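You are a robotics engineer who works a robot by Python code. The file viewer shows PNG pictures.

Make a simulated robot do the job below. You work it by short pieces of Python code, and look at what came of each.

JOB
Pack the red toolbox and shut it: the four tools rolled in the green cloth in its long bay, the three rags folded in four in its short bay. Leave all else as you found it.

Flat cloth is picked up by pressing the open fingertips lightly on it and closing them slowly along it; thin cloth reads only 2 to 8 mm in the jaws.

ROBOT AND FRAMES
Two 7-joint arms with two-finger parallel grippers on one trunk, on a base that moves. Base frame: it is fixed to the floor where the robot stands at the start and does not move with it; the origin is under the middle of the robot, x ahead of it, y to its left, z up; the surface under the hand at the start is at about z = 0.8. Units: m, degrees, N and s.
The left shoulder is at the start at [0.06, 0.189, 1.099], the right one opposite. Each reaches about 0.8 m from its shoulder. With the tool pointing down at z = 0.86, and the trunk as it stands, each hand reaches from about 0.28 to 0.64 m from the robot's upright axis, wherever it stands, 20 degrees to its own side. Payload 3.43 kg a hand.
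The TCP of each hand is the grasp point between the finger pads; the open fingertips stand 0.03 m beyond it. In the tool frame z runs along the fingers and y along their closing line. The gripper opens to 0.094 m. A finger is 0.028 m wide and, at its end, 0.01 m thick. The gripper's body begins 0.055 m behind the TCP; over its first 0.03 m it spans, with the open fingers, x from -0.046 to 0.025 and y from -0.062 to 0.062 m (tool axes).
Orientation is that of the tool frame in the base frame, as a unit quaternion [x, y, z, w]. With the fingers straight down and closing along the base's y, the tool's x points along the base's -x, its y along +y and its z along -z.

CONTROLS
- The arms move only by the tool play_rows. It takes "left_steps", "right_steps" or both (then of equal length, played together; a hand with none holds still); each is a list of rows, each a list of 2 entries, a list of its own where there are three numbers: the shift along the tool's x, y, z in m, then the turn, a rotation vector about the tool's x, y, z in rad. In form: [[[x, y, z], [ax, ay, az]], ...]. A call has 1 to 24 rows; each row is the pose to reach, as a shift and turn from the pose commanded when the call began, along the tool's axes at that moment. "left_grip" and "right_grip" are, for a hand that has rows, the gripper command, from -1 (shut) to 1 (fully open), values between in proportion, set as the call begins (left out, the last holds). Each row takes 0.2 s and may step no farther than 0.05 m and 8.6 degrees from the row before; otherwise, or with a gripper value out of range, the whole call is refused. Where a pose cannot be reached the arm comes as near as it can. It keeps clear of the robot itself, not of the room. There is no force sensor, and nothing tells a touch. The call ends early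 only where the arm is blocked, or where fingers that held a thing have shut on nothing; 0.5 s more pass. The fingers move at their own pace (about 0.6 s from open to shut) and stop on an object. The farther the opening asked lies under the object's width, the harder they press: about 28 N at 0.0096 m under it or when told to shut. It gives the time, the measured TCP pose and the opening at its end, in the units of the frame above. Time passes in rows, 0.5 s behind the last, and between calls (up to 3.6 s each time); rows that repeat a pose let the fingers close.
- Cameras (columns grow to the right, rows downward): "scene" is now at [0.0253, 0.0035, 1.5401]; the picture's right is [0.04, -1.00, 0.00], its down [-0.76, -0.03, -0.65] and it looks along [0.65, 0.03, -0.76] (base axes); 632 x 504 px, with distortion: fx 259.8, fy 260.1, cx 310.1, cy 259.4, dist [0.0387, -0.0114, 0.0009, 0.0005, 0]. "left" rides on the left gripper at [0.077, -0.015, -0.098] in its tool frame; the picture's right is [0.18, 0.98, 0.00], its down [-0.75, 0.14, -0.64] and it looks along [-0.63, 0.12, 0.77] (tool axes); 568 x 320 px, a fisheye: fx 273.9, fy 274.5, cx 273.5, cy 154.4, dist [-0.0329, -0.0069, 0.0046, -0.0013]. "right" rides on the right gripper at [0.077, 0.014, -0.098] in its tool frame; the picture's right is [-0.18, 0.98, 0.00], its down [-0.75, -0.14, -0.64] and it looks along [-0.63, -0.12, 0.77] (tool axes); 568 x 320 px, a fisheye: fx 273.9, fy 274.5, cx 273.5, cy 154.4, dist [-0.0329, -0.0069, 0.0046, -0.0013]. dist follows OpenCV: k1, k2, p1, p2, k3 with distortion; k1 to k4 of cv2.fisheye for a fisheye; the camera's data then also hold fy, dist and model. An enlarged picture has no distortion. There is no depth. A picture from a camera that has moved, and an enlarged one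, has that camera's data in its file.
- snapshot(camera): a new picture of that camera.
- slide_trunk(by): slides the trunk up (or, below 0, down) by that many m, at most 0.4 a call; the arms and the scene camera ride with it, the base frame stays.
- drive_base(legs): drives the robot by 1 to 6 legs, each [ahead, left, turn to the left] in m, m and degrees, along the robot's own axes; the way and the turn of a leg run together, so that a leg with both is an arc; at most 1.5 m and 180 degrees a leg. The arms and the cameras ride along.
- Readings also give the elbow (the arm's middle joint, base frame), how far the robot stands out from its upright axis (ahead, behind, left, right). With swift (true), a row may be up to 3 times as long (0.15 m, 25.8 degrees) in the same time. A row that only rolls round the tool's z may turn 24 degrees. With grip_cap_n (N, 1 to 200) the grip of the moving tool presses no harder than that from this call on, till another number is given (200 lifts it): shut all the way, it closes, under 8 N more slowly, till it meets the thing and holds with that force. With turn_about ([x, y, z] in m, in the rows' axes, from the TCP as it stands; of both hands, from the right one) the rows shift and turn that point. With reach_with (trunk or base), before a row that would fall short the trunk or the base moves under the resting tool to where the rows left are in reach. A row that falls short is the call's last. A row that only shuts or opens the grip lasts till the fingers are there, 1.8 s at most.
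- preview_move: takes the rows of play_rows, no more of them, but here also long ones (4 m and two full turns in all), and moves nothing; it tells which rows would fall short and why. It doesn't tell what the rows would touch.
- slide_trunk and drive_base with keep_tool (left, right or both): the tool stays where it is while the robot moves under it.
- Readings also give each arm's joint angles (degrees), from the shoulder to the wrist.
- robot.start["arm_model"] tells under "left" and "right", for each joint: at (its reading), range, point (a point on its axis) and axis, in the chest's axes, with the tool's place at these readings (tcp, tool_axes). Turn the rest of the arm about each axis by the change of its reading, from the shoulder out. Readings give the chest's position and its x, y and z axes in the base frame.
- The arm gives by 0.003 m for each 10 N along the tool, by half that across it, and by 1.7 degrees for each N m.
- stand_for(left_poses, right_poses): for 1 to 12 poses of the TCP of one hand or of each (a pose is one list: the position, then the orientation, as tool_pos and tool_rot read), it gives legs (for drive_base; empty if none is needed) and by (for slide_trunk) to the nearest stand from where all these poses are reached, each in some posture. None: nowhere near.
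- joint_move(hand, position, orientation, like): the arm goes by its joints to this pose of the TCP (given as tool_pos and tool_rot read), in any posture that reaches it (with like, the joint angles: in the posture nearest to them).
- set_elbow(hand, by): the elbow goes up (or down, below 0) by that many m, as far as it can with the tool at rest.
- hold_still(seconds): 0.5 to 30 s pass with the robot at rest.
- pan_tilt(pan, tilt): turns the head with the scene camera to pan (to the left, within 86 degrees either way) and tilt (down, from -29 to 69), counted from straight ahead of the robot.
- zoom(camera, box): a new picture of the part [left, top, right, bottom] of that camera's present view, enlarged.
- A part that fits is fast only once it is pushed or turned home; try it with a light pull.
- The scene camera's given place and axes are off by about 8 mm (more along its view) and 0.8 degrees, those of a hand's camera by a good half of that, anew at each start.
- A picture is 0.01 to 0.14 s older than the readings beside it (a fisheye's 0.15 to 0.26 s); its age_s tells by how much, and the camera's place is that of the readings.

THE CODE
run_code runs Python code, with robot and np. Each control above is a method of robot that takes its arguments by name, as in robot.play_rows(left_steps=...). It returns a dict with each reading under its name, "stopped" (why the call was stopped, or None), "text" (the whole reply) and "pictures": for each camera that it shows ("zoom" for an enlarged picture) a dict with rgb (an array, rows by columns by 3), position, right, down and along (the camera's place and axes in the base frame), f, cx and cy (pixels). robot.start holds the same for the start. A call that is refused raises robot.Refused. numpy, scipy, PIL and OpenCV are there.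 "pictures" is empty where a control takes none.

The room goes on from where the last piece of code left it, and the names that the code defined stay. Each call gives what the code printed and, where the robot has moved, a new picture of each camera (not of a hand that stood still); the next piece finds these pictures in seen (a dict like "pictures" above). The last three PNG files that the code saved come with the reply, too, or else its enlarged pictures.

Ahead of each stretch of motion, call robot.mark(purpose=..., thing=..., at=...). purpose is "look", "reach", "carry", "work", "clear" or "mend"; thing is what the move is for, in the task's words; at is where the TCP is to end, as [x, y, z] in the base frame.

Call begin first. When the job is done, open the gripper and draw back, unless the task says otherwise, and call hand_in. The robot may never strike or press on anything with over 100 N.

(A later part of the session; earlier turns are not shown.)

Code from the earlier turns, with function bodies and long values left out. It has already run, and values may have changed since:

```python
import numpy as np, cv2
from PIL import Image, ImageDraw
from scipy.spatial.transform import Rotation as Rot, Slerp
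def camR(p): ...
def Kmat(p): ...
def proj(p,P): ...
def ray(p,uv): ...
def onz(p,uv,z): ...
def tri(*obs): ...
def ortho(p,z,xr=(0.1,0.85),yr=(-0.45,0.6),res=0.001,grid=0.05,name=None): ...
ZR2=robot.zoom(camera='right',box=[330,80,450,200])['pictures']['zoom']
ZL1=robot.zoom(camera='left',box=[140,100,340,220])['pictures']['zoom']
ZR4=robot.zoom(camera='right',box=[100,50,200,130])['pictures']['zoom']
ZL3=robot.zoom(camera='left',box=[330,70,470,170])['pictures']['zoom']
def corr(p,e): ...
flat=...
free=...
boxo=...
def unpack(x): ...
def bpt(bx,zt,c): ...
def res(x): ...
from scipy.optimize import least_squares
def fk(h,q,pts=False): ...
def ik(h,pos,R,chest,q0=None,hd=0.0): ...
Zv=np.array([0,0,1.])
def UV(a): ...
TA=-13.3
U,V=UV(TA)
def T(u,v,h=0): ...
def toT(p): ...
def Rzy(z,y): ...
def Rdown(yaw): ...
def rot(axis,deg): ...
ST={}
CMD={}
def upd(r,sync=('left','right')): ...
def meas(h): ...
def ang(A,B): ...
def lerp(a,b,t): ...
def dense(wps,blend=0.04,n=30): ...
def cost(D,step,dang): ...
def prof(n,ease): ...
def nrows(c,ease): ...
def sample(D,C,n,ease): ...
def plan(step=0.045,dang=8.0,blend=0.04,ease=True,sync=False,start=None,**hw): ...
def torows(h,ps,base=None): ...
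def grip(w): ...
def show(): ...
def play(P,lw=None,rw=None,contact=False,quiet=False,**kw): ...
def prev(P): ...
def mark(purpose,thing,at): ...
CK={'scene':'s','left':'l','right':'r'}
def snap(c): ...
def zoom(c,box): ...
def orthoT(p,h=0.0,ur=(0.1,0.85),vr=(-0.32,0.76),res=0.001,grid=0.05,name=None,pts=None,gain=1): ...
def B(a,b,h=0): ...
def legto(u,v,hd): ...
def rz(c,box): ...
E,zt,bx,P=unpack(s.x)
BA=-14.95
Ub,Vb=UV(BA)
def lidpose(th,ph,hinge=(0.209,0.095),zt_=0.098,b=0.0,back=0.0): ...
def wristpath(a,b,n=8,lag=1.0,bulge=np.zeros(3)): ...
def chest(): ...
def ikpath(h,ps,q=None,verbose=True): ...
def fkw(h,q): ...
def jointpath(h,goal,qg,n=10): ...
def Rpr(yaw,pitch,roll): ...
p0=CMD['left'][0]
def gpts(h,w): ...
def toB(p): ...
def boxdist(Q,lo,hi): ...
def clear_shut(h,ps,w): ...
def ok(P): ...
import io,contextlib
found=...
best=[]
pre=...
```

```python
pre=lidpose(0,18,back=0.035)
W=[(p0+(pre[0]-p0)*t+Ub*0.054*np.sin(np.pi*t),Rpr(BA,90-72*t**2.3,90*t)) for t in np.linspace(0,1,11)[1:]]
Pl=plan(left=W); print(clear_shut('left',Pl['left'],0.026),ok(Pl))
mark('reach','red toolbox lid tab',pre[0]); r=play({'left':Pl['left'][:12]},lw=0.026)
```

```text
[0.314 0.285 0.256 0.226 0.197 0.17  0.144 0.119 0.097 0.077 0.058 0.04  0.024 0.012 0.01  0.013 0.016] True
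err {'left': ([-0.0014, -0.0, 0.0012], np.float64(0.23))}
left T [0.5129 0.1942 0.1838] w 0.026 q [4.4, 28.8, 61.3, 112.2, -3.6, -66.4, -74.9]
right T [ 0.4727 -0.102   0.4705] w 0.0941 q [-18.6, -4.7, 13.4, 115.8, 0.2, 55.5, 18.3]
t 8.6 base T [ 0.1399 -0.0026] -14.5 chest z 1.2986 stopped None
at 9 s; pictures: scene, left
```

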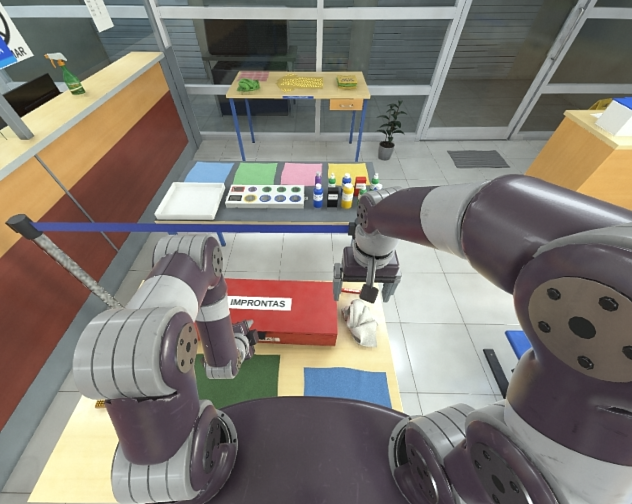

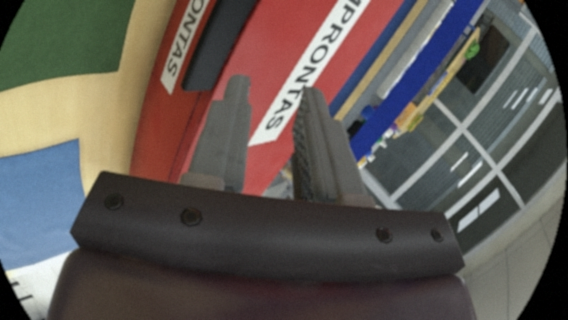

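```python
def overlay(p,pts,name,col=(0,255,0),scale=1):
    im=np.ascontiguousarray(p['rgb']).copy()
    if scale!=1: im=cv2.resize(im,None,fx=scale,fy=scale,interpolation=cv2.INTER_CUBIC)
    for q in proj(p,np.array(pts)): cv2.drawMarker(im,tuple(int(round(x)) for x in (q+.5)*scale-.5),col,0,9,1)
    Image.fromarray(im).save(name)
def tips(h):
    p,R=meas(h); w=ST[h+'_width']; return [p+R@np.array([x,s*w/2,0.03]) for x in(-0.014,0.014) for s in(-1,1)]
A7=rz('left',[150,0,340,150])
overlay(corr(A7,E['l']),[P[k] for k in('tabLF','tabLB','tabRF','tabRB','lRb','lRt','topRF')]+tips('left'),'o1.png',scale=1.5)
```

```text
at 9 s; pictures: o1.png
```

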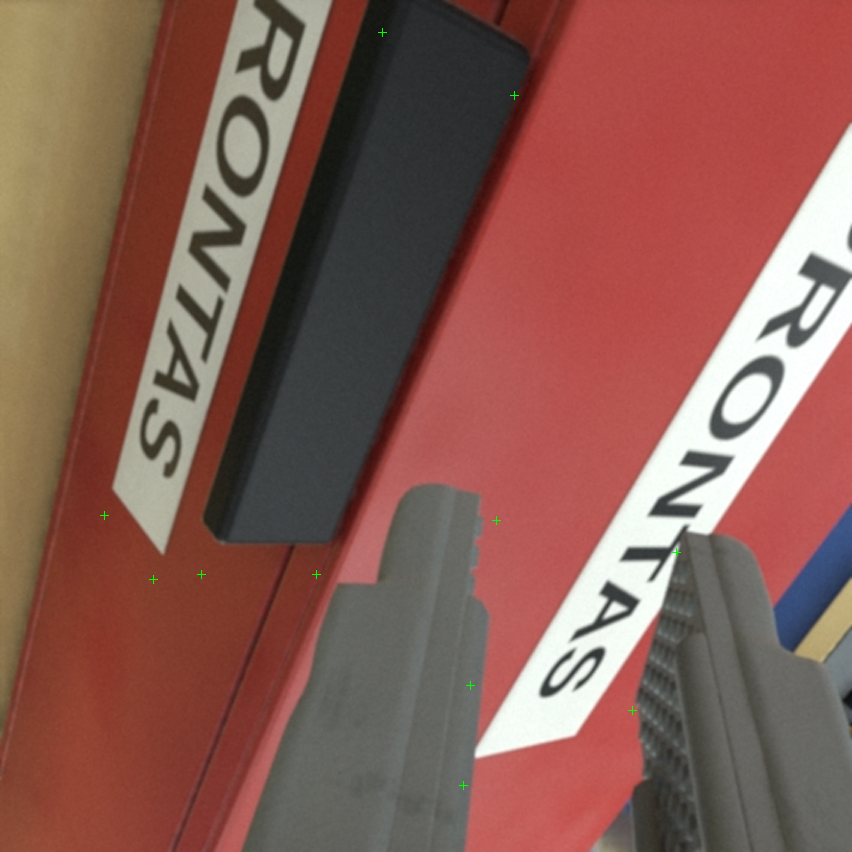

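```python
def q15(u,v): return ((u+.5)/1.5-.5,(v+.5)/1.5-.5)
for k,uv in dict(tabRF=(222,543),tabRB=(338,543),tabLB=(530,52),lRb=(113,488),lRt=(163,554),topRF=(476,757)).items(): free[k].append(('l',A7,q15(*uv)))
def camtool(h):
    # nominal camera in tool frame, from a picture and its reading
    p=robot.start['pictures'][h]; tp=np.array(robot.start[h+'_tool_pos']); R=Rot.from_quat(robot.start[h+'_tool_rot']).as_matrix()
    return R.T@(p['position']-tp),R.T@camR(p)
print(camtool('left'),camtool('right'))
CT={'l':(np.array([0.077,-0.015,-0.098]),None),'r':(np.array([0.077,0.014,-0.098]),None)}
CT={'l':camtool('left'),'r':camtool('right')}
def intool(p,c):
    q=dict(p); q['position']=CT[c][0]; q['right'],q['down'],q['along']=CT[c][1].T; return q
fing=[('l',A7,q15(482,493),0.026,-1,1),('l',A7,q15(683,531),0.026,1,1),('l',ZL1,(140,27),0.0941,-1,1),('l',ZL1,(145,143),0.0941,-1,-1),
 ('l',ZL3,(109,249),0.0941,1,1),('l',ZL3,(55,370),0.0941,1,-1),('r',ZR2,(107,48),0.0941,1,1),('r',ZR2,(105,235),0.0941,1,-1),('r',ZR4,(439,392),0.0941,-1,1),('r',ZR4,(522,562),0.0941,-1,-1)]
def vkey(c,p): return (c,tuple(np.round(p['position'],3)))
def solveBA():
    global E,zt,bx,P,VE,FG
    keys=sorted({vkey(c,p) for o in list(flat.values())+list(free.values())+[b[1] for b in boxo] for c,p,uv in o})
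    n0=25+2*len(flat)+3*len(free)
    def cam(c,p,E,VE):
        q=corr(p,E[c]); e=VE[vkey(c,p)]; q['position']=q['position']+e[:3]; q['right'],q['down'],q['along']=(Rot.from_rotvec(e[3:]).as_matrix()@camR(q)).T; return q
    def f(x):
        E,zt,bx,P=unpack(x); VE={k:x[n0+6*i:n0+6*i+6] for i,k in enumerate(keys)}; FG=x[-3:]; r=[]; cache={}
        def cc_(c,p):
            if id(p) not in cache: cache[id(p)]=cam(c,p,E,VE)
            return cache[id(p)]
        for k,o in list(flat.items())+list(free.items()):
            for c,p,uv in o: r+=list((proj(cc_(c,p),P[k])-uv)/p['f']/0.0013)
        for cc,o in boxo:
            for c,p,uv in o: r+=list((proj(cc_(c,p),bpt(bx,zt,cc))-uv)/p['f']/0.002)
        Ux=np.array([np.cos(bx[2]),np.sin(bx[2]),0]); O=bpt(bx,zt,(0,0,0))
        for k in ('lLb','lLt','lRb','lRt'): r.append(((P[k]-O)@Ux)/0.001)
        for k in ('topLB','topLF','topRF'): r.append((P[k][2]-zt-bx[5]-0.0005)/0.0007)
        r.append((P['lLb'][2]-P['lRb'][2])/0.001); r.append((P['lLt'][2]-P['lRt'][2])/0.001)
        for c,p,uv,w,sy,sx in fing: r+=list((proj(corr(intool(p,c),E[c]),np.array([sx*FG[0],sy*(w/2+FG[1]),FG[2]]))-uv)/p['f']/0.004)
        r+=list((FG-[0.014,0.0005,0.03])/0.0012)
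        r+=list(E['s'][:3]/0.006)+list(E['s'][3:]/0.009)
        for c in 'lr': r+=list(E[c][:3]/0.003)+list(E[c][3:]/0.006)
        for k,e in VE.items(): r+=list(e[:3]/(0.001 if k[0]=='s' else 0.0025))+list(e[3:]/(0.001 if k[0]=='s' else 0.005))
        return np.array(r)
    x0=np.r_[E['s'],E['l'],E['r'],zt,bx]
    for k,o in flat.items(): x0=np.r_[x0,P[k][:2] if k in P else onz(o[0][1],o[0][2],zt)[:2]]
    for k,o in free.items(): x0=np.r_[x0,P[k] if k in P else onz(o[0][1],o[0][2],0.85)]
    x0=np.r_[x0,np.zeros(6*len(keys)),0.014,0,0.03]
    s=least_squares(f,x0,loss='soft_l1',max_nfev=25,x_scale=0.01); E,zt,bx,P=unpack(s.x); VE={k:s.x[n0+6*i:n0+6*i+6] for i,k in enumerate(keys)}; FG=s.x[-3:]
    print('rms',np.sqrt(np.mean(s.fun**2)),np.abs(s.fun).max(),'zt',zt,'box',bx,np.degrees(bx[2]),'FG',FG); print(E)
    for k in VE: print(k[0],np.array(k[1]),VE[k])
solveBA()
for k in('tabLF','tabLB','tabRF','tabRB'): print(k,toB(P[k]))
```

```text
(array([ 0.0769, -0.0143, -0.0982]), array([[ 0.1838, -0.7542, -0.6304],
       [ 0.9829,  0.1398,  0.1195],
       [-0.002 , -0.6415,  0.7671]])) (array([ 0.0773,  0.015 , -0.0977]), array([[-0.185 , -0.7546, -0.6295],
       [ 0.9827, -0.1424, -0.1184],
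       [-0.0004, -0.6406,  0.7679]]))
rms 0.6839543025903512 5.234876343868131 zt 0.8063256121405125 box [ 0.5781  0.0695 -0.2634  0.2085  0.569   0.1042] -15.090991941877173 FG [0.0141 0.0013 0.0291]
{'s': array([ 0.0004,  0.0019,  0.0045, -0.0064,  0.0044,  0.0053]), 'l': array([-0.0008,  0.0058,  0.0032,  0.0056,  0.0058,  0.0002]), 'r': array([ 0.0051,  0.0008,  0.0072,  0.    , -0.006 , -0.0071])}
l [0.295 0.164 1.171] [-0.0007  0.0002  0.001   0.0002  0.0023  0.0006]
l [0.465 0.053 1.371] [ 0.0006  0.0001 -0.      0.0015  0.0027  0.0025]
l [0.47  0.162 1.037] [-0.0027  0.0002 -0.0006  0.0029 -0.0038 -0.0035]
r [ 0.256 -0.082  1.176] [ 0.0002 -0.0009  0.     -0.0015 -0.0018  0.0004]
r [ 0.366 -0.176  1.376] [ 0.0023  0.0002  0.0004 -0.0032  0.0027 -0.0009]
s [0.025 0.004 1.54 ] [ 0.0001  0.0001 -0.0003  0.0002 -0.0001 -0.0001]
s [ 0.164 -0.036  1.74 ] [-0.0001 -0.0001  0.0002 -0.0002  0.0002  0.    ]
tabLF [-0.0229  0.0455  0.0986]
tabLB [0.002  0.0454 0.099 ]
tabRF [-0.0226 -0.0433  0.099 ]
tabRB [ 0.0025 -0.043   0.0997]
at 9 s; pictures: none, as the robot has not moved
```

```python
ZT=0.8063; BA=-15.1; Ub,Vb=UV(BA); B0=np.array([0.5781,0.0695,ZT])
def lidpose(th,ph,hinge=(0.2105,0.097),zt_=0.099,b=0.0,back=0.0,a0=-0.011):
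    r=np.array([a0-hinge[0],zt_-hinge[1]]); t=np.radians(th)
    c=np.array(hinge)+np.array([r[0]*np.cos(t)+r[1]*np.sin(t),-r[0]*np.sin(t)+r[1]*np.cos(t)])
    p=np.radians(ph); z=Ub*np.cos(p)-Zv*np.sin(p); y=Zv*np.cos(p)+Ub*np.sin(p)
    return B(c[0],b,c[1])-z*(0.03-0.010+back),Rzy(z,y)
rest=Pl['left'][12:]
g=lidpose(0,18,zt_=0.101)
P2={'left':rest+plan(left=[g],step=0.014,start={'left':rest[-1]})['left']}
print(ok(P2),toT(g[0]))
r=play(P2)
```

```text
True [0.5166 0.2016 0.1072]
err {'left': ([0.001, 0.0002, -0.0002], np.float64(0.2))}
left T [0.5175 0.202  0.107 ] w 0.026 q [10.5, 61.1, 78.4, 68.6, -10.7, -99.7, -95.2]
right T [ 0.4727 -0.102   0.4722] w 0.0941 q [-18.6, -4.7, 13.4, 115.8, 0.2, 55.5, 18.3]
t 10.8 base T [ 0.1399 -0.0026] -14.5 chest z 1.2984 stopped None
at 11 s; pictures: scene, left
```

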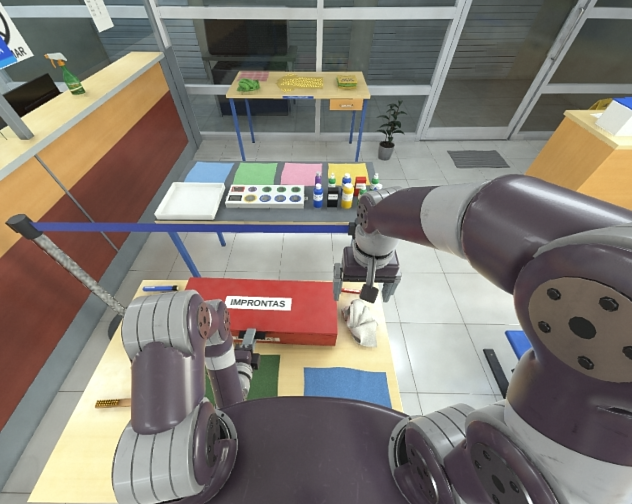

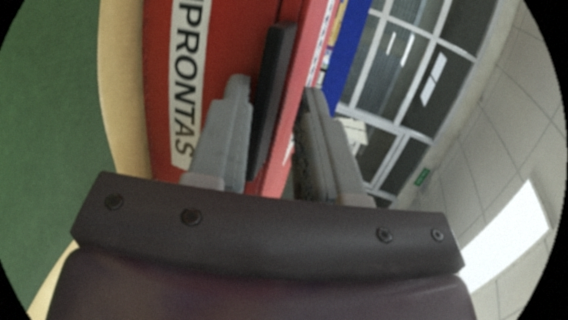

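```python
def lidph(th): return float(np.interp(th,[0,10,20,40,60,80,100,115],[18,21,27,42,57,69,77,80]))
def lidarc(ths): return [lidpose(t,lidph(t),zt_=0.101) for t in ths]
mark('work','red toolbox lid',lidpose(100,77)[0])
P3={'left':lidarc([2,4,6,9,13,18,24,30])}
print(ok({'left':lidarc(list(np.linspace(5,110,22)))}))
r=play(P3)
```

```text
left hand would fall short: row 14, 15, 16, 17, 18, 19, 20, 21, 22 (row 14: the arm can't take that pose from this posture; short by 0.007 m and 1.0 degrees; no clear posture reaches the last pose from here; it does with the base 0.1 m ahead and 0.0 to the left; it does with the tool turned by [7.0, -13.0, 2.0] degrees about the base axes; with reach_with the robot looks for a place from which the rows are in reach)
False
err {'left': ([-0.0026, 0.0003, -0.0005], np.float64(0.34))}
left T [0.5482 0.2002 0.222 ] w 0.0267 q [6.4, 21.6, 67.3, 107.4, -5.9, -71.4, -92.3]
right T [ 0.4717 -0.1018  0.4722] w 0.0941 q [-18.6, -4.7, 13.4, 115.8, 0.2, 55.5, 18.3]
t 12.8 base T [ 0.1399 -0.0026] -14.5 chest z 1.2984 stopped None
at 13 s; pictures: scene, left
```

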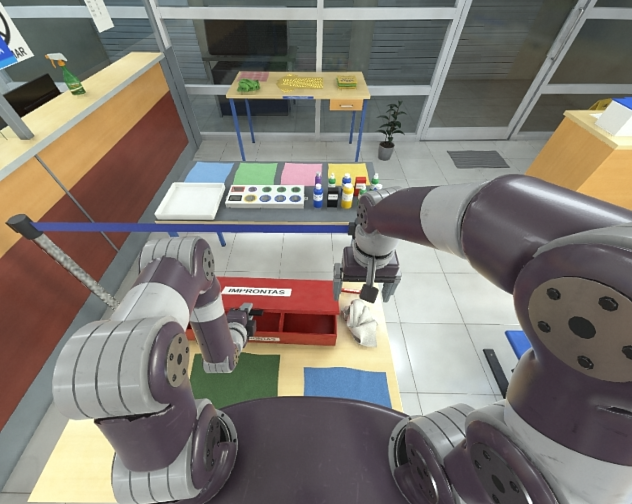

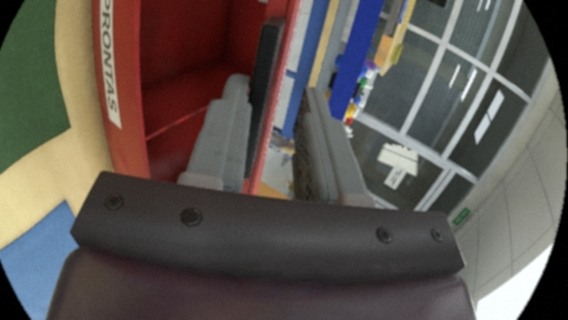

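```python
def shoulder(h):
    ch,hd=chest(); return ch+rot(Zv,hd)@np.array([0.0592,0.1887 if h=='left' else -0.189,0])
def inplane(h,pose):
    p,R=pose; d=p-shoulder(h); d[2]=0; d/=np.linalg.norm(d); z=R[:,2]; zz=d*np.hypot(z[0],z[1])+Zv*z[2]
    return p,Rzy(zz,R[:,1])
def lidarc(ths): return [inplane('left',lidpose(t,lidph(t),zt_=0.101)) for t in ths]
Q=lidarc(np.linspace(35,110,16)); ikpath('left',Q); print(ok({'left':Q}))
```

```text
[0.5622 0.2001 0.2397] [  3  18  62 111   0 -62 -92] 0.0 0.0
[0.5751 0.1997 0.2558] [  3  15  57 113   0 -52 -92] 0.0 0.0
[0.5893 0.1993 0.2708] [  3  13  51 113   0 -41 -92] 0.0 0.0
[0.6048 0.1988 0.2845] [  3  12  47 111   0 -31 -92] 0.0 0.0
[0.6213 0.1983 0.2968] [  3  13  42 109   0 -20 -93] 0.0 0.0
[0.6389 0.1977 0.3076] [  2  15  38 105   0 -10 -93] 0.0 0.0
[0.6571 0.1972 0.3168] [  2  17  34 101   0  -2 -92] 0.0 0.0
[0.676  0.1966 0.3243] [  2  20  31  95   0   6 -93] 0.0 0.0
[0.6954 0.196  0.3303] [  2  25  27  90   0  14 -92] 0.0 0.0
[0.7153 0.1953 0.3345] [  2  30  24  83   0  23 -92] 0.0 0.0
[0.7352 0.1947 0.3369] [  2  35  20  77   0  29 -92] 0.0 0.0
[0.7552 0.1941 0.3376] [  2  40  17  70   0  36 -92] 0.0 0.0
[0.7751 0.1934 0.3366] [  2  47  13  62   0  43 -92] 0.0 0.0
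[0.7949 0.1928 0.3339] [  2  55   8  53   0  50 -92] 0.0 0.0
[0.814  0.1922 0.3295] [  2  70 -12  55   0  55 -92] 1.2 0.3
[0.8327 0.1916 0.3234] [  1  73 -12  51   0  55 -92] 10.5 2.3
left hand would fall short: row 16 (row 16: joint 6 at its end (1 is at the shoulder); short by 0.021 m and 1.0 degrees; no clear posture reaches the last pose from here; it does with the base 0.1 m ahead and 0.0 to the left; it does with the tool turned by [-4.0, -14.0, 0.0] degrees about the base axes; with reach_with the robot looks for a place from which the rows are in reach)
False
at 13 s; pictures: scene
```

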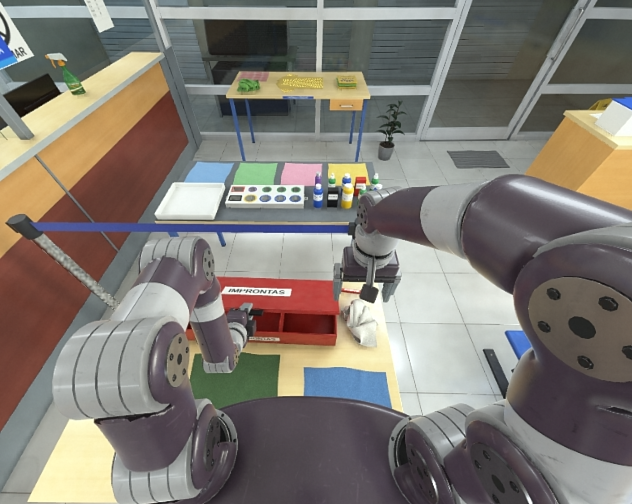

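```python
def lidph(th): return float(np.interp(th,[0,10,20,40,60,80,100,115],[18,21,27,42,57,68,74,73]))
Q=lidarc([33,38,44,50,56,62,68,74,80,85,90,94,96]); print(ok({'left':Q}))
r=play({'left':Q})
```

```text
True
err {'left': ([0.0009, -0.0008, 0.0022], np.float64(0.3))}
left T [0.7793 0.1927 0.3382] w 0.0262 q [1.6, 47.5, 9.1, 67.7, -0.1, 38.2, -92.2]
right T [ 0.4722 -0.1018  0.4722] w 0.0941 q [-18.7, -6.7, 17.0, 113.8, 0.2, 55.8, 18.3]
t 15.8 base T [ 0.1399 -0.0026] -14.5 chest z 1.2991 stopped None
at 16 s; pictures: scene, left
```

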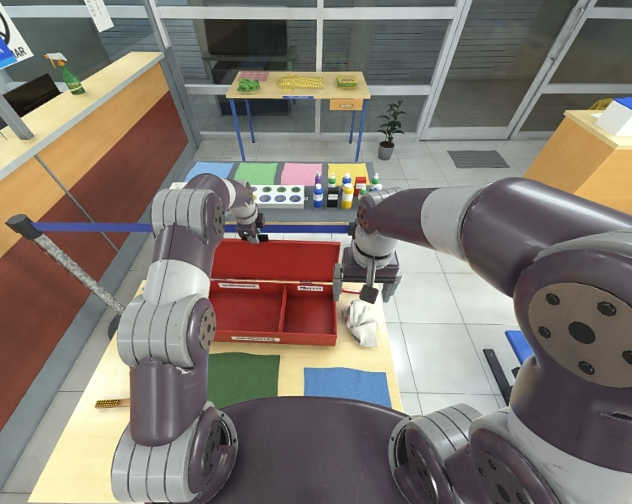

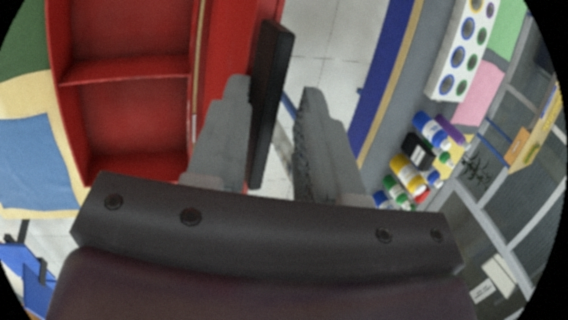

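```python
Q=lidarc([99,102,104,105]); print(ok({'left':Q}))
r=play({'left':Q})
a=rz('left',[190,0,350,200]); b=rz('scene',[190,220,370,360])
```

```text
True
err {'left': ([-0.0011, 0.0, 0.0047], np.float64(0.33))}
left T [0.8115 0.192  0.3338] w 0.026 q [1.7, 58.4, 3.7, 54.3, 0.6, 47.3, -92.6]
right T [ 0.4713 -0.1022  0.4723] w 0.0941 q [-18.6, -6.6, 17.0, 113.7, 0.2, 55.8, 18.3]
t 16.9 base T [ 0.1399 -0.0026] -14.5 chest z 1.299 stopped None
at 17 s; pictures: scene, left, 094_zoom.png, 095_zoom.png
```

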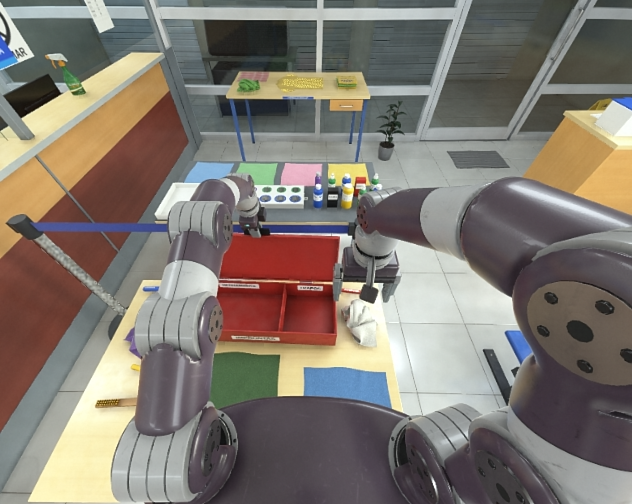

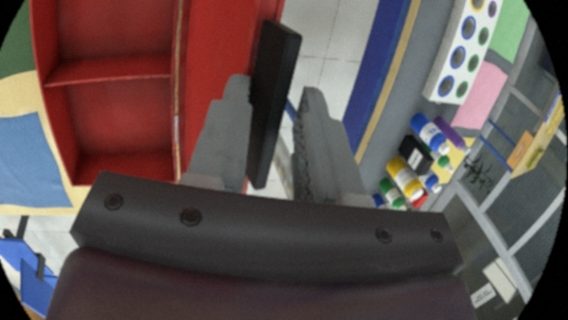

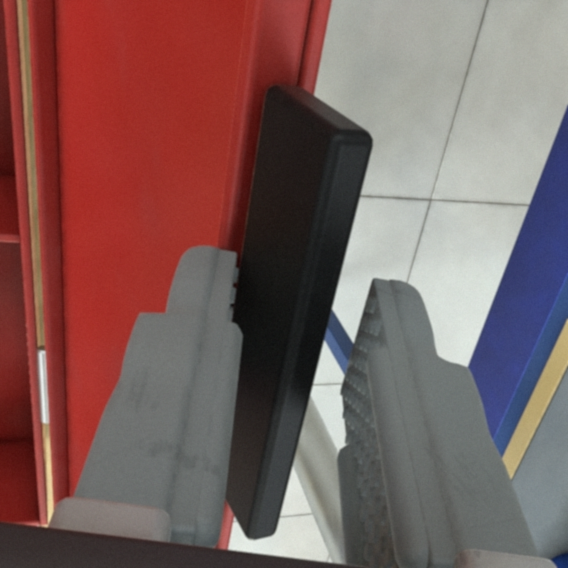

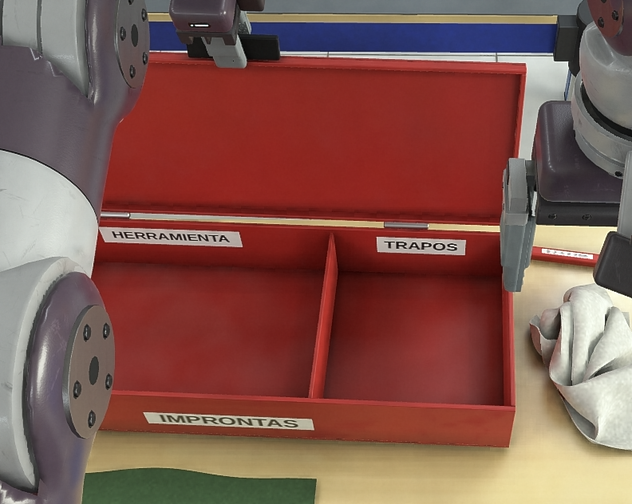

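```python
BOXIMG=corr(b,E['s'])
p,R=CMD['left']
Lw=[(p-R[:,2]*0.04,R),(T(0.66,0.17,0.36),Rpr(TA,80,90)),(T(0.41,0.125,0.22),Rdown(-90))]
Rw=[(T(0.41,-0.125,0.22),Rdown(90))]
Pa=plan(left=Lw,right=Rw,blend=0.03)
# hold back the first rows so the fingers leave the tab gently
Pa={'left':plan(left=Lw[:1],step=0.02,ease=False)['left']}; st={'left':Pa['left'][-1],'right':CMD['right']}
Pb=plan(left=Lw[1:],right=Rw,start=st,blend=0.08)
Pa={'left':Pa['left']+Pb['left'],'right':[CMD['right']]*len(Pa['left'])+Pb['right']}
print(len(Pa['left']),ok(Pa))
if ok(Pa):
    mark('clear','red toolbox lid',Lw[-1][0]); r=play(Pa,rw=0.045)
```

```text
16 True
err {'left': ([0.0013, 0.0002, -0.006], np.float64(0.37)), 'right': ([-0.0013, 0.0004, 0.0005], np.float64(0.19))}
left T [0.4113 0.1255 0.214 ] w 0.026 q [-15.8, 7.4, 55.6, 116.7, -6.9, -0.1, -66.0]
right T [ 0.4086 -0.125   0.2205] w 0.0451 q [-18.1, 18.9, 38.3, 126.7, -0.8, -4.0, -72.2]
t 21.2 base T [ 0.1399 -0.0026] -14.5 chest z 1.2972 stopped None
at 21 s; pictures: scene, right, left
```

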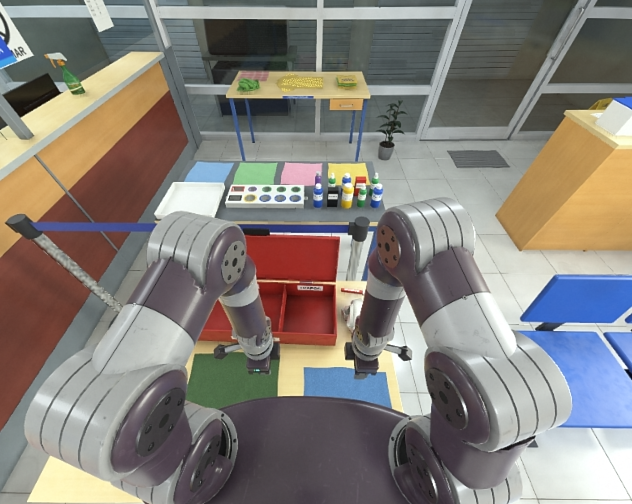

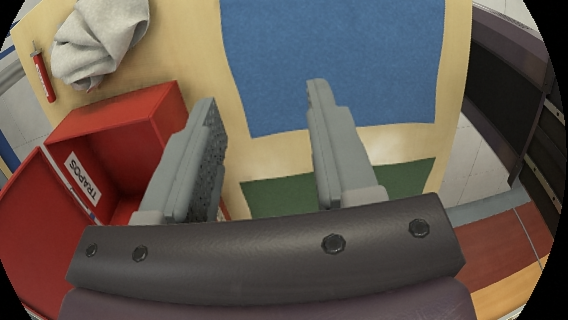

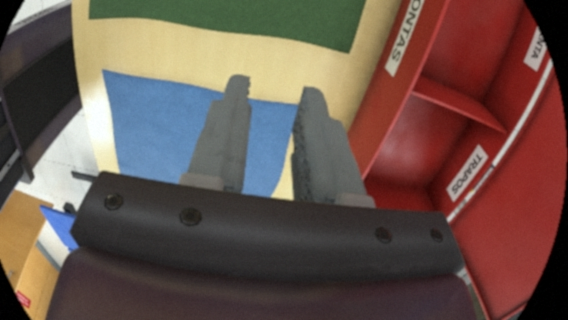

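```python
SB=dict(seen)
mark('reach','blue rag',T(0.19,-0.1,0.1))
leg=legto(-0.085,-0.10,-14.5); print(leg)
r=robot.drive_base(legs=[leg]); upd(r)
r=robot.slide_trunk(by=-0.12); upd(r); show()
ZA=zoom('scene',[220,260,420,410])
orthoT(ZA,ur=(0.1,0.6),vr=(-0.33,0.15),res=0.0006,name='o1.png')
```

```text
[-0.2228561222829867, -0.10211497946623181, 0.0]
left T [0.3556 0.1009 0.0942] w 0.026 q [-15.8, 7.1, 56.7, 115.9, -4.6, -0.1, -68.4]
right T [ 0.3533 -0.1492  0.101 ] w 0.0451 q [-18.1, 18.6, 39.4, 125.9, -0.8, -4.0, -72.1]
t 27.0 base T [ 0.0826 -0.0225] -14.4 chest z 1.1797 stopped None
at 27 s; pictures: scene, right, left, o1.png
```

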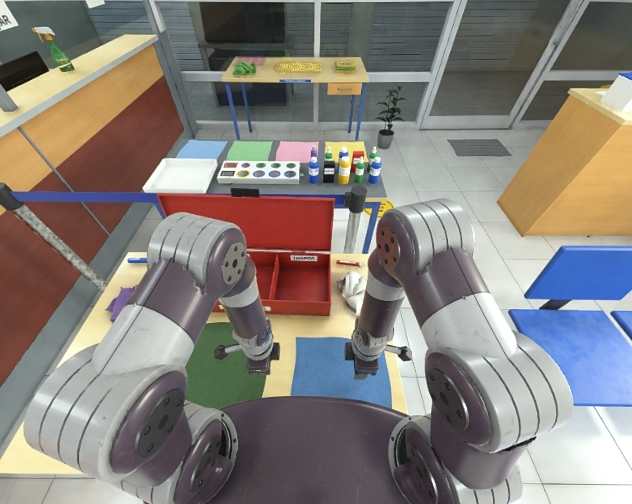

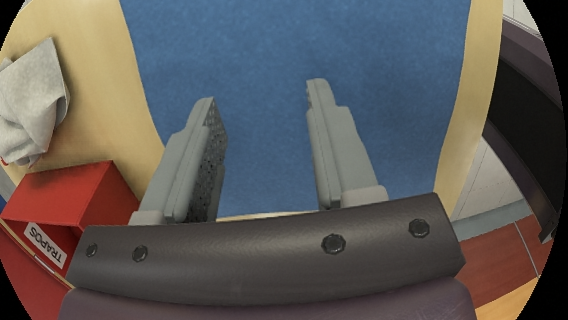

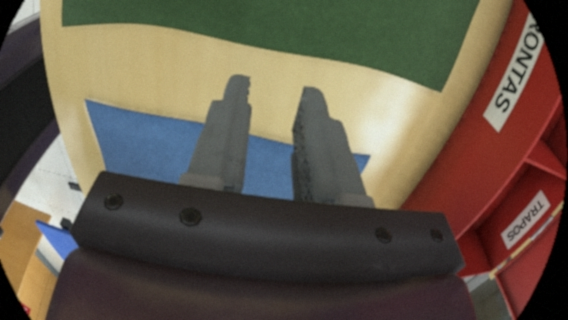

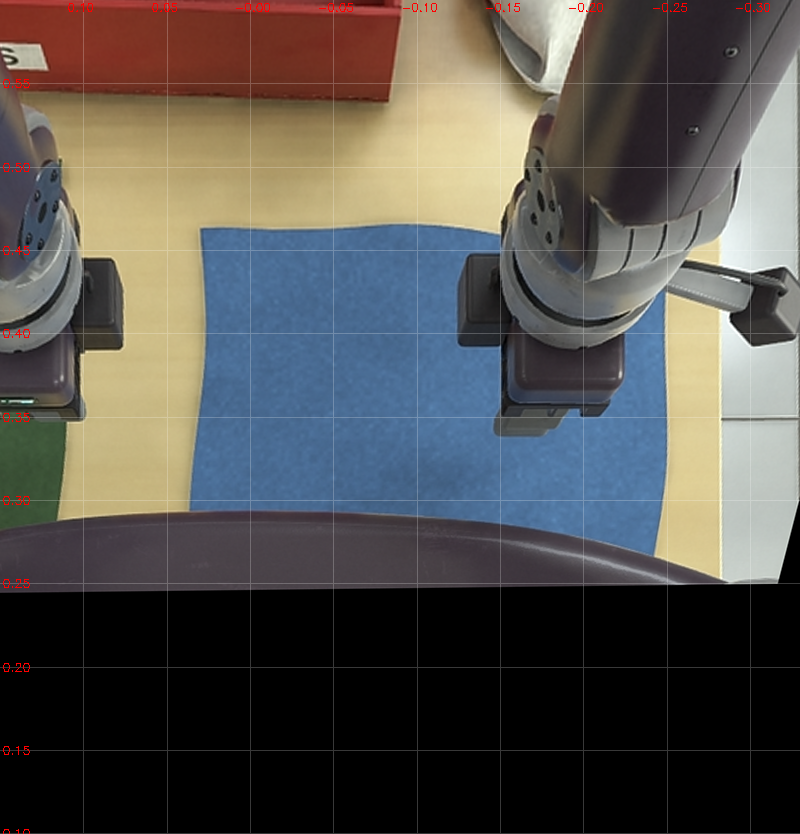

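```python
print(ST['text'])
w1=zoom('right',[440,50,568,240]); w2=zoom('left',[0,30,240,260])
w3=zoom('scene',[380,380,632,504])
```

```text
clock: 27.0
left_tool_pos: [0.3693, 0.0164, 0.9005]
left_tool_rot: [0.784, 0.621, 0.001, 0.003]
left_width: 0.026
left_joint angles: [-15.8, 7.1, 56.7, 115.9, -4.6, -0.1, -68.4]
left_elbow: [0.336, 0.0359, 1.3761]
right_tool_pos: [0.3095, -0.2265, 0.9073]
right_tool_rot: [-0.62, 0.785, 0.001, 0.001]
right_width: 0.0451
right_joint angles: [-18.1, 18.6, 39.4, 125.9, -0.8, -4.0, -72.1]
right_elbow: [0.2922, -0.2279, 1.3851]
trunk travel left (down, up): [-0.75, 0.24]
robot x, y, heading: [0.0752, -0.0409, -14.4]
stands out: [0.34, 0.26, 0.27, 0.27]
chest position: [0.0786, -0.0431, 1.1797]
chest axes: [[0.9683, -0.2497, -0.0009], [0.2497, 0.9683, -0.0001], [0.0009, -0.0002, 1.0]]
head pan, tilt: [2.2, 49.6]
at 27 s; pictures: 105_zoom.png, 106_zoom.png, 107_zoom.png
```

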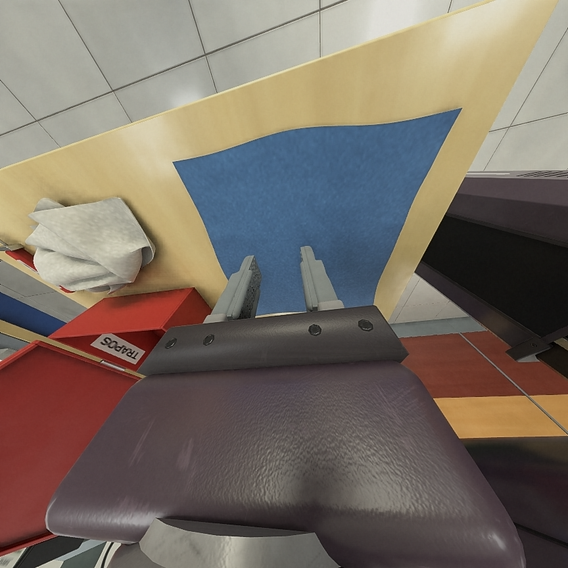

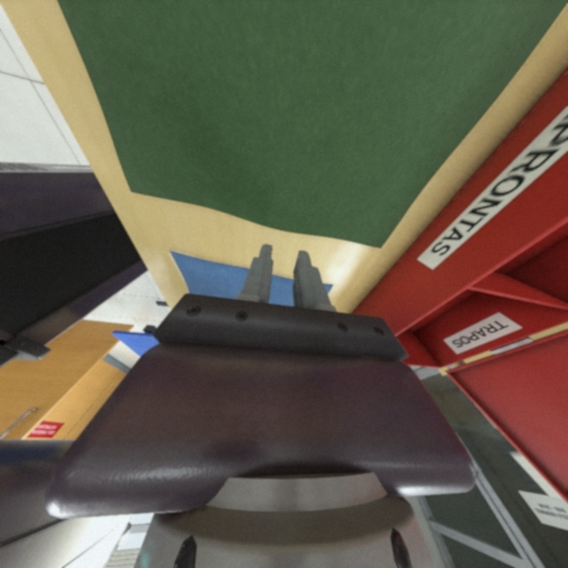

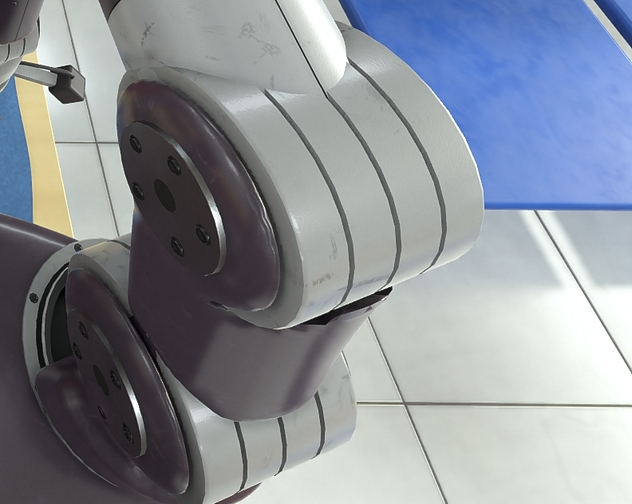

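```python
def drive(u,v,hd=None,**kw):
    hd=ST['robot x, y, heading'][2] if hd is None else hd
    leg=legto(u,v,hd); r=robot.drive_base(legs=[leg],**kw); upd(r); print('leg',np.round(leg,3),'stopped',r['stopped']); 
    b=ST['robot x, y, heading']; d=np.linalg.norm(T(u,v)[:2]-b[:2])
    if d>0.015 or r['stopped']: print(r['text'])
    show(); return r
def trunk(by): r=robot.slide_trunk(by=by); upd(r); print('stopped',r['stopped']); show(); return r
orthoT(w1,ur=(0.1,0.6),vr=(-0.33,0.15),res=0.0006,name='o1.png')
mark('reach','blue rag',T(0.19,-0.1,0.1))
r=drive(-0.085,0.0)
```

```text
leg [-0.168  0.019  0.   ] stopped stopped in leg 1: the robot was blocked (the scanner: something stands in the base's way); the commanded pose is now the measured one
clock: 29.8
left_tool_pos: [0.3545, 0.0227, 0.9002]
left_tool_rot: [0.784, 0.621, 0.001, 0.003]
left_width: 0.026
left_joint angles: [-15.8, 7.2, 56.7, 115.8, -4.6, -0.1, -68.4]
left_elbow: [0.321, 0.0419, 1.3761]
right_tool_pos: [0.2944, -0.2205, 0.9071]
right_tool_rot: [-0.62, 0.785, 0.001, 0.001]
right_width: 0.0451
right_joint angles: [-18.1, 18.7, 39.4, 125.8, -0.8, -4.0, -72.1]
right_elbow: [0.2771, -0.221, 1.3849]
trunk travel left (down, up): [-0.752, 0.238]
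robot x, y, heading: [0.0631, -0.0381, -14.4]
stands out: [0.34, 0.26, 0.27, 0.27]
chest position: [0.0637, -0.0369, 1.1796]
chest axes: [[0.9683, -0.2496, -0.001], [0.2496, 0.9683, -0.0001], [0.001, -0.0002, 1.0]]
head pan, tilt: [2.2, 49.6]
stopped in leg 1: the robot was blocked (the scanner: something stands in the base's way); the commanded pose is now the measured one
left T [0.3398 0.1036 0.0939] w 0.026 q [-15.8, 7.2, 56.7, 115.8, -4.6, -0.1, -68.4]
right T [ 0.3372 -0.1469  0.1008] w 0.0451 q [-18.1, 18.7, 39.4, 125.8, -0.8, -4.0, -72.1]
t 29.8 base T [ 0.0702 -0.0226] -14.4 chest z 1.1796 stopped stopped in leg 1: the robot was blocked (the scanner: something stands in the base's way); the commanded pose is now the measured one
at 30 s; pictures: scene, right, left, o1.png
```

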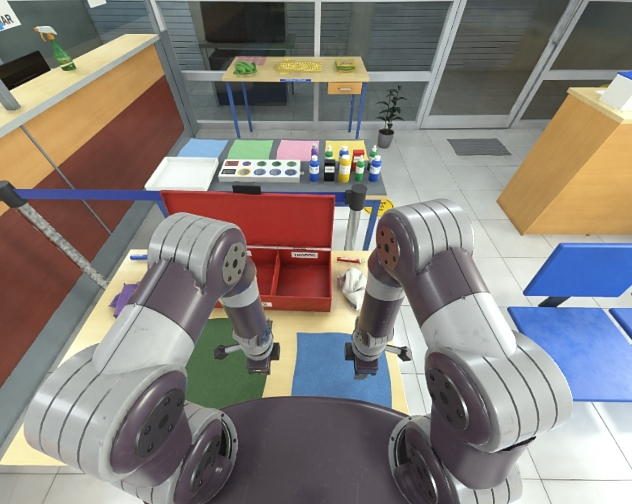

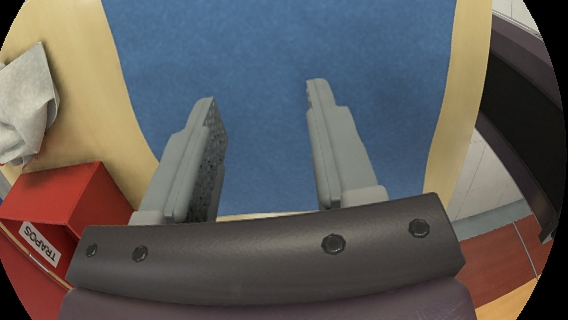

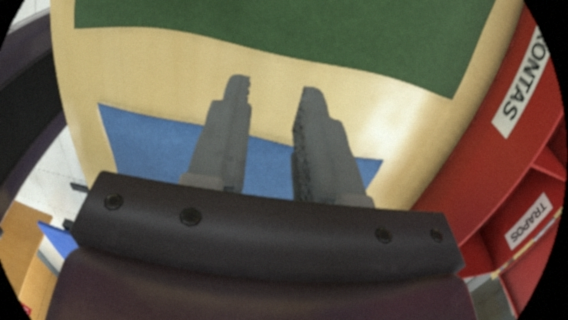

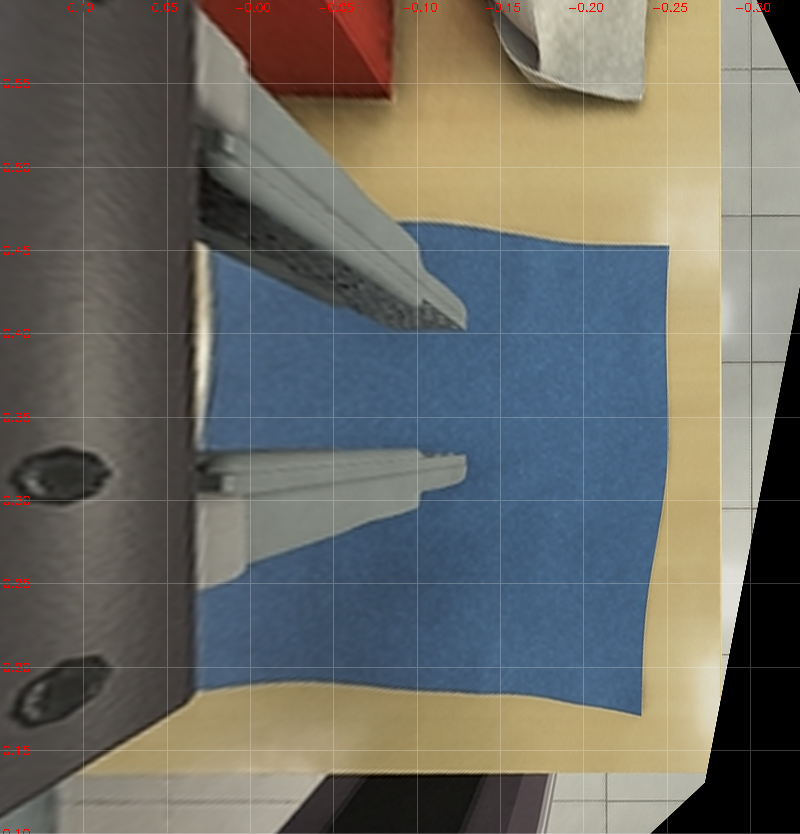

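```python
r=robot.drive_base(legs=[[0.0,0.045,0],[-0.155,0.0,0]]); upd(r); print(r['stopped']); show()
```

```text
None
left T [0.1835 0.1504 0.0943] w 0.026 q [-15.8, 7.1, 56.8, 115.8, -4.6, -0.1, -68.4]
right T [ 0.1799 -0.1     0.101 ] w 0.0451 q [-18.1, 18.7, 39.4, 125.8, -0.8, -4.0, -72.2]
t 32.1 base T [-0.0892  0.0252] -14.8 chest z 1.1795 stopped None
at 32 s; pictures: scene, right, left
```

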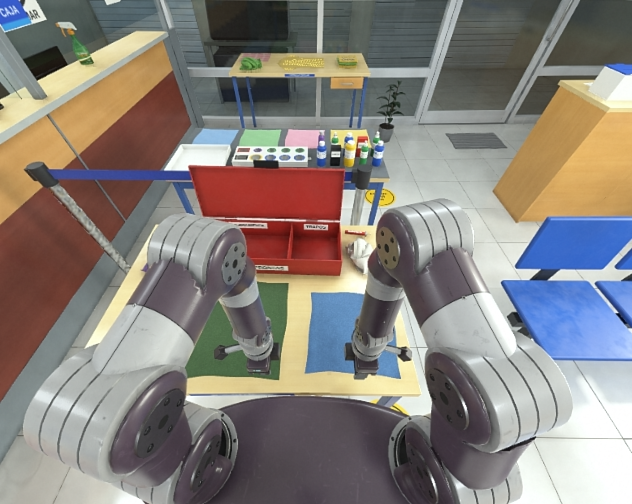

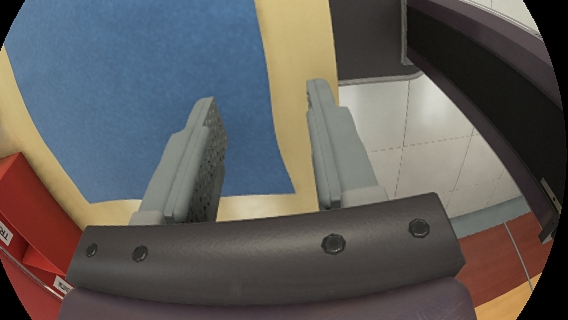

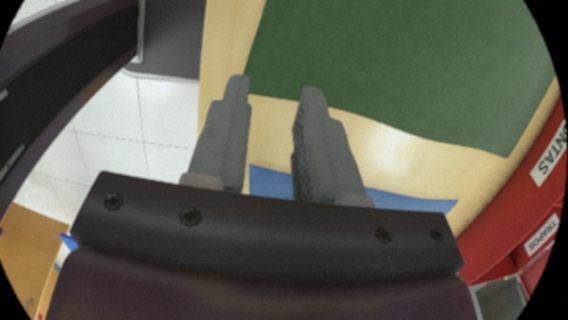

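```python
z1=zoom('scene',[350,375,440,435])
ZA=zoom('scene',[270,270,430,400]); ZB=zoom('scene',[235,195,375,290])
orthoT(ZA,ur=(0.1,0.6),vr=(-0.33,0.15),res=0.0006,name='o1.png')
Image.fromarray(z1['rgb']).save('o2.png'); Image.fromarray(ZB['rgb']).save('o3.png')
```

```text
at 32 s; pictures: o1.png, o2.png, o3.png
```

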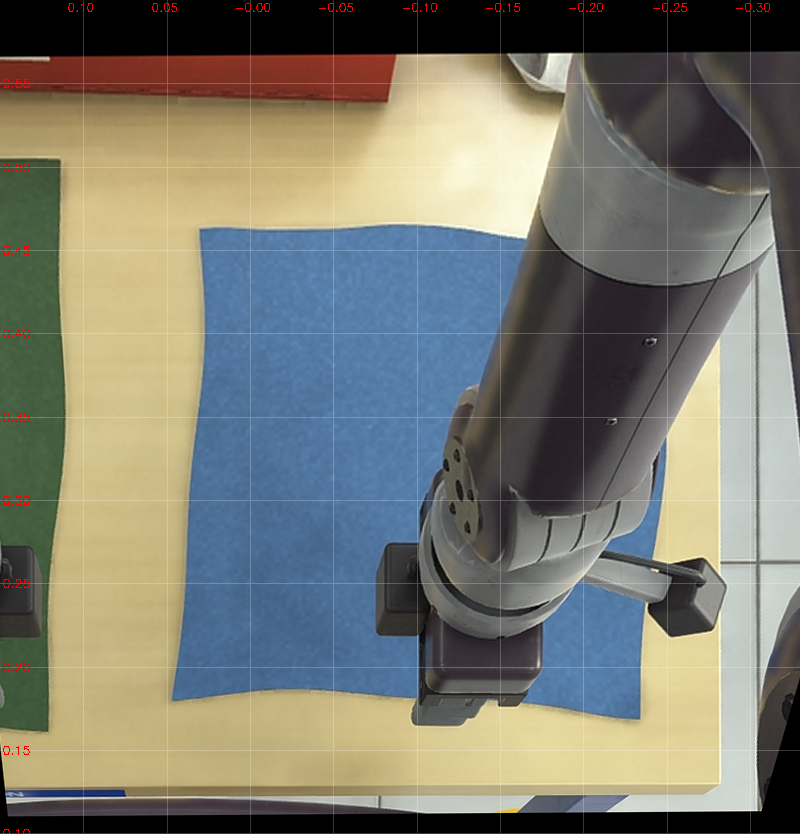

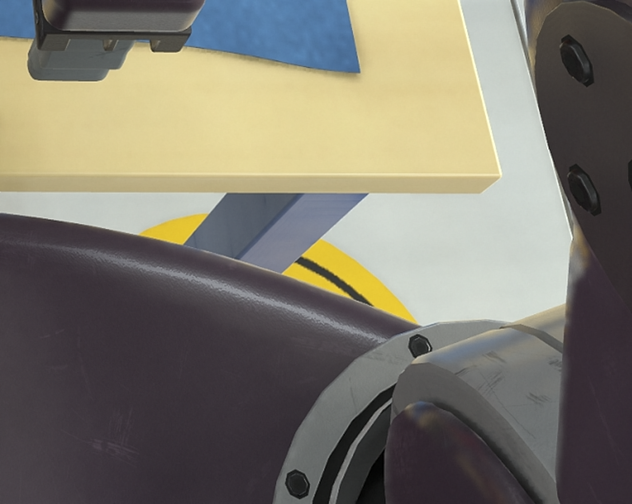

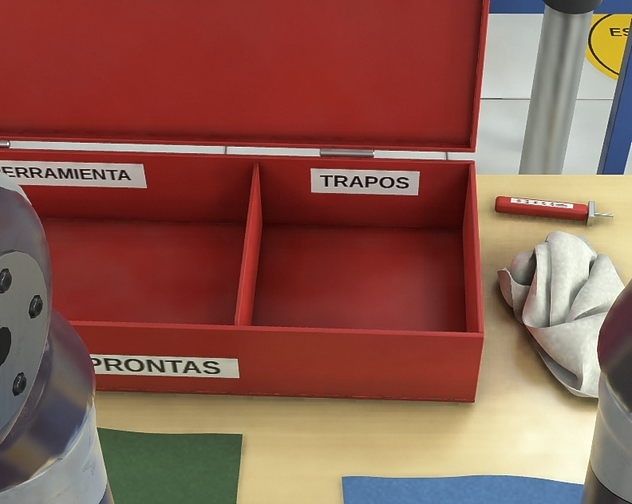

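```python
for k,uv in dict(divF=(237,324),divF2=(243,324),divB=(254,163),RF=(482,333),RB=(473,161)).items(): print(k,toB(onz(ZB,uv,ZT+0.094)))
rag={'NL':np.array([0.180,0.046]),'NR':np.array([0.169,-0.234]),'FL':np.array([0.463,0.030]),'FR':np.array([0.452,-0.251])}
gl=T(0.211,0.023,0.055); gr=T(0.199,-0.216,0.055); RL=Rdown(-93); RR=Rdown(87)
Pa=plan(left=[(gl+Zv*0.02+V*0.02,RL),(gl,RL)],right=[(gr+Zv*0.02+V*0.02,RR),(gr,RR)])
print(ok(Pa)); mark('reach','blue rag near corners',gl); r=play(Pa,lw=0.04,rw=0.04)
```

```text
divF [ 0.0016 -0.0861  0.094 ]
divF2 [ 0.0018 -0.0909  0.094 ]
divB [ 0.1921 -0.0835  0.094 ]
RF [-0.0003 -0.2812  0.094 ]
RB [ 0.2024 -0.2812  0.094 ]
True
err {'left': ([0.0006, -0.0001, -0.0002], np.float64(0.12)), 'right': ([0.0004, -0.0007, -0.0004], np.float64(0.12))}
left T [0.2116 0.023  0.0548] w 0.0398 q [-37.7, 25.8, 48.8, 98.1, 1.4, 7.2, -55.2]
right T [ 0.1996 -0.2166  0.0546] w 0.04 q [11.4, 27.3, 43.6, 116.2, -0.3, -7.2, -99.5]
t 34.2 base T [-0.0893  0.0251] -14.8 chest z 1.1787 stopped None
at 34 s; pictures: scene, right, left
```

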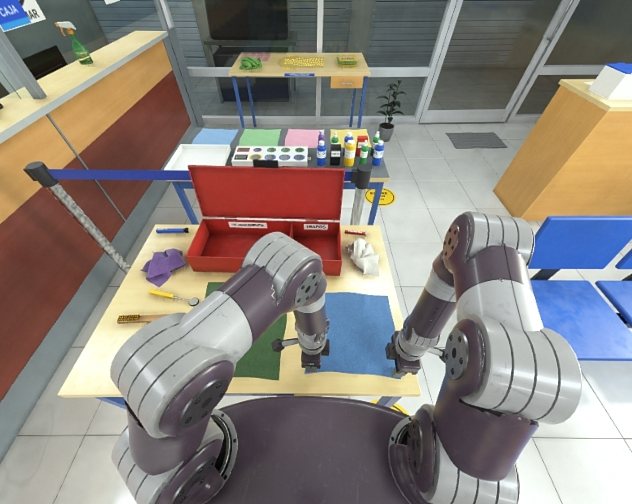

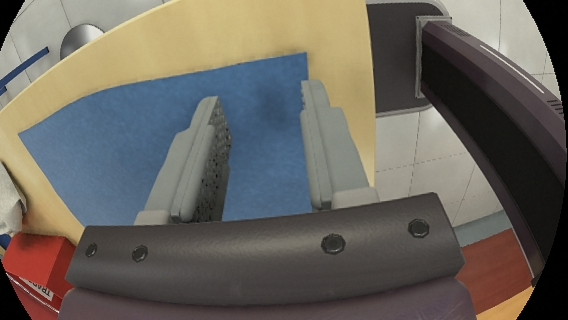

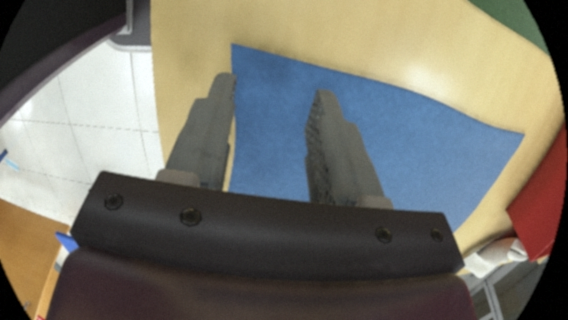

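```python
def sn(c): return corr(seen[c],E[CK[c]])
def px(c,uv,h=0.001): return toT(onz(sn(c) if isinstance(c,str) else c,uv,ZT+h))
print(px('left',[(231,43),(524,134)]),px('right',[(307,52),(18,134)]))
def touch(goals,h0=0.03,press=0.003,w=None):
    """goals: hand -> (u,v,R); set fingertips down with a little preload"""
    P_=plan(step=0.012,**{h:[(T(g[0],g[1],h0-press),g[2])] for h,g in goals.items()})
    return play(P_,contact=True)
mark('reach','blue rag near corners',T(0.211,0.023,0.027))
r=touch({'left':(0.211,0.023,RL),'right':(0.199,-0.216,RR)},press=0.002)
```

```text
[[0.1833 0.0476 0.001 ]
 [0.4654 0.0298 0.001 ]] [[ 0.1712 -0.2348  0.001 ]
 [ 0.4494 -0.2514  0.001 ]]
err {'left': ([0.0001, 0.0003, 0.0004], np.float64(0.12)), 'right': ([-0.0004, -0.0008, 0.0001], np.float64(0.12))}
left T [0.211  0.0233 0.0284] w 0.0398 q [-37.8, 30.6, 50.2, 94.7, 1.8, 4.5, -55.6]
right T [ 0.1988 -0.2169  0.0281] w 0.04 q [11.5, 32.4, 45.5, 112.1, -0.3, -10.1, -99.6]
t 35.5 base T [-0.0893  0.0251] -14.8 chest z 1.1788 stopped None
at 35 s; pictures: scene, right, left
```

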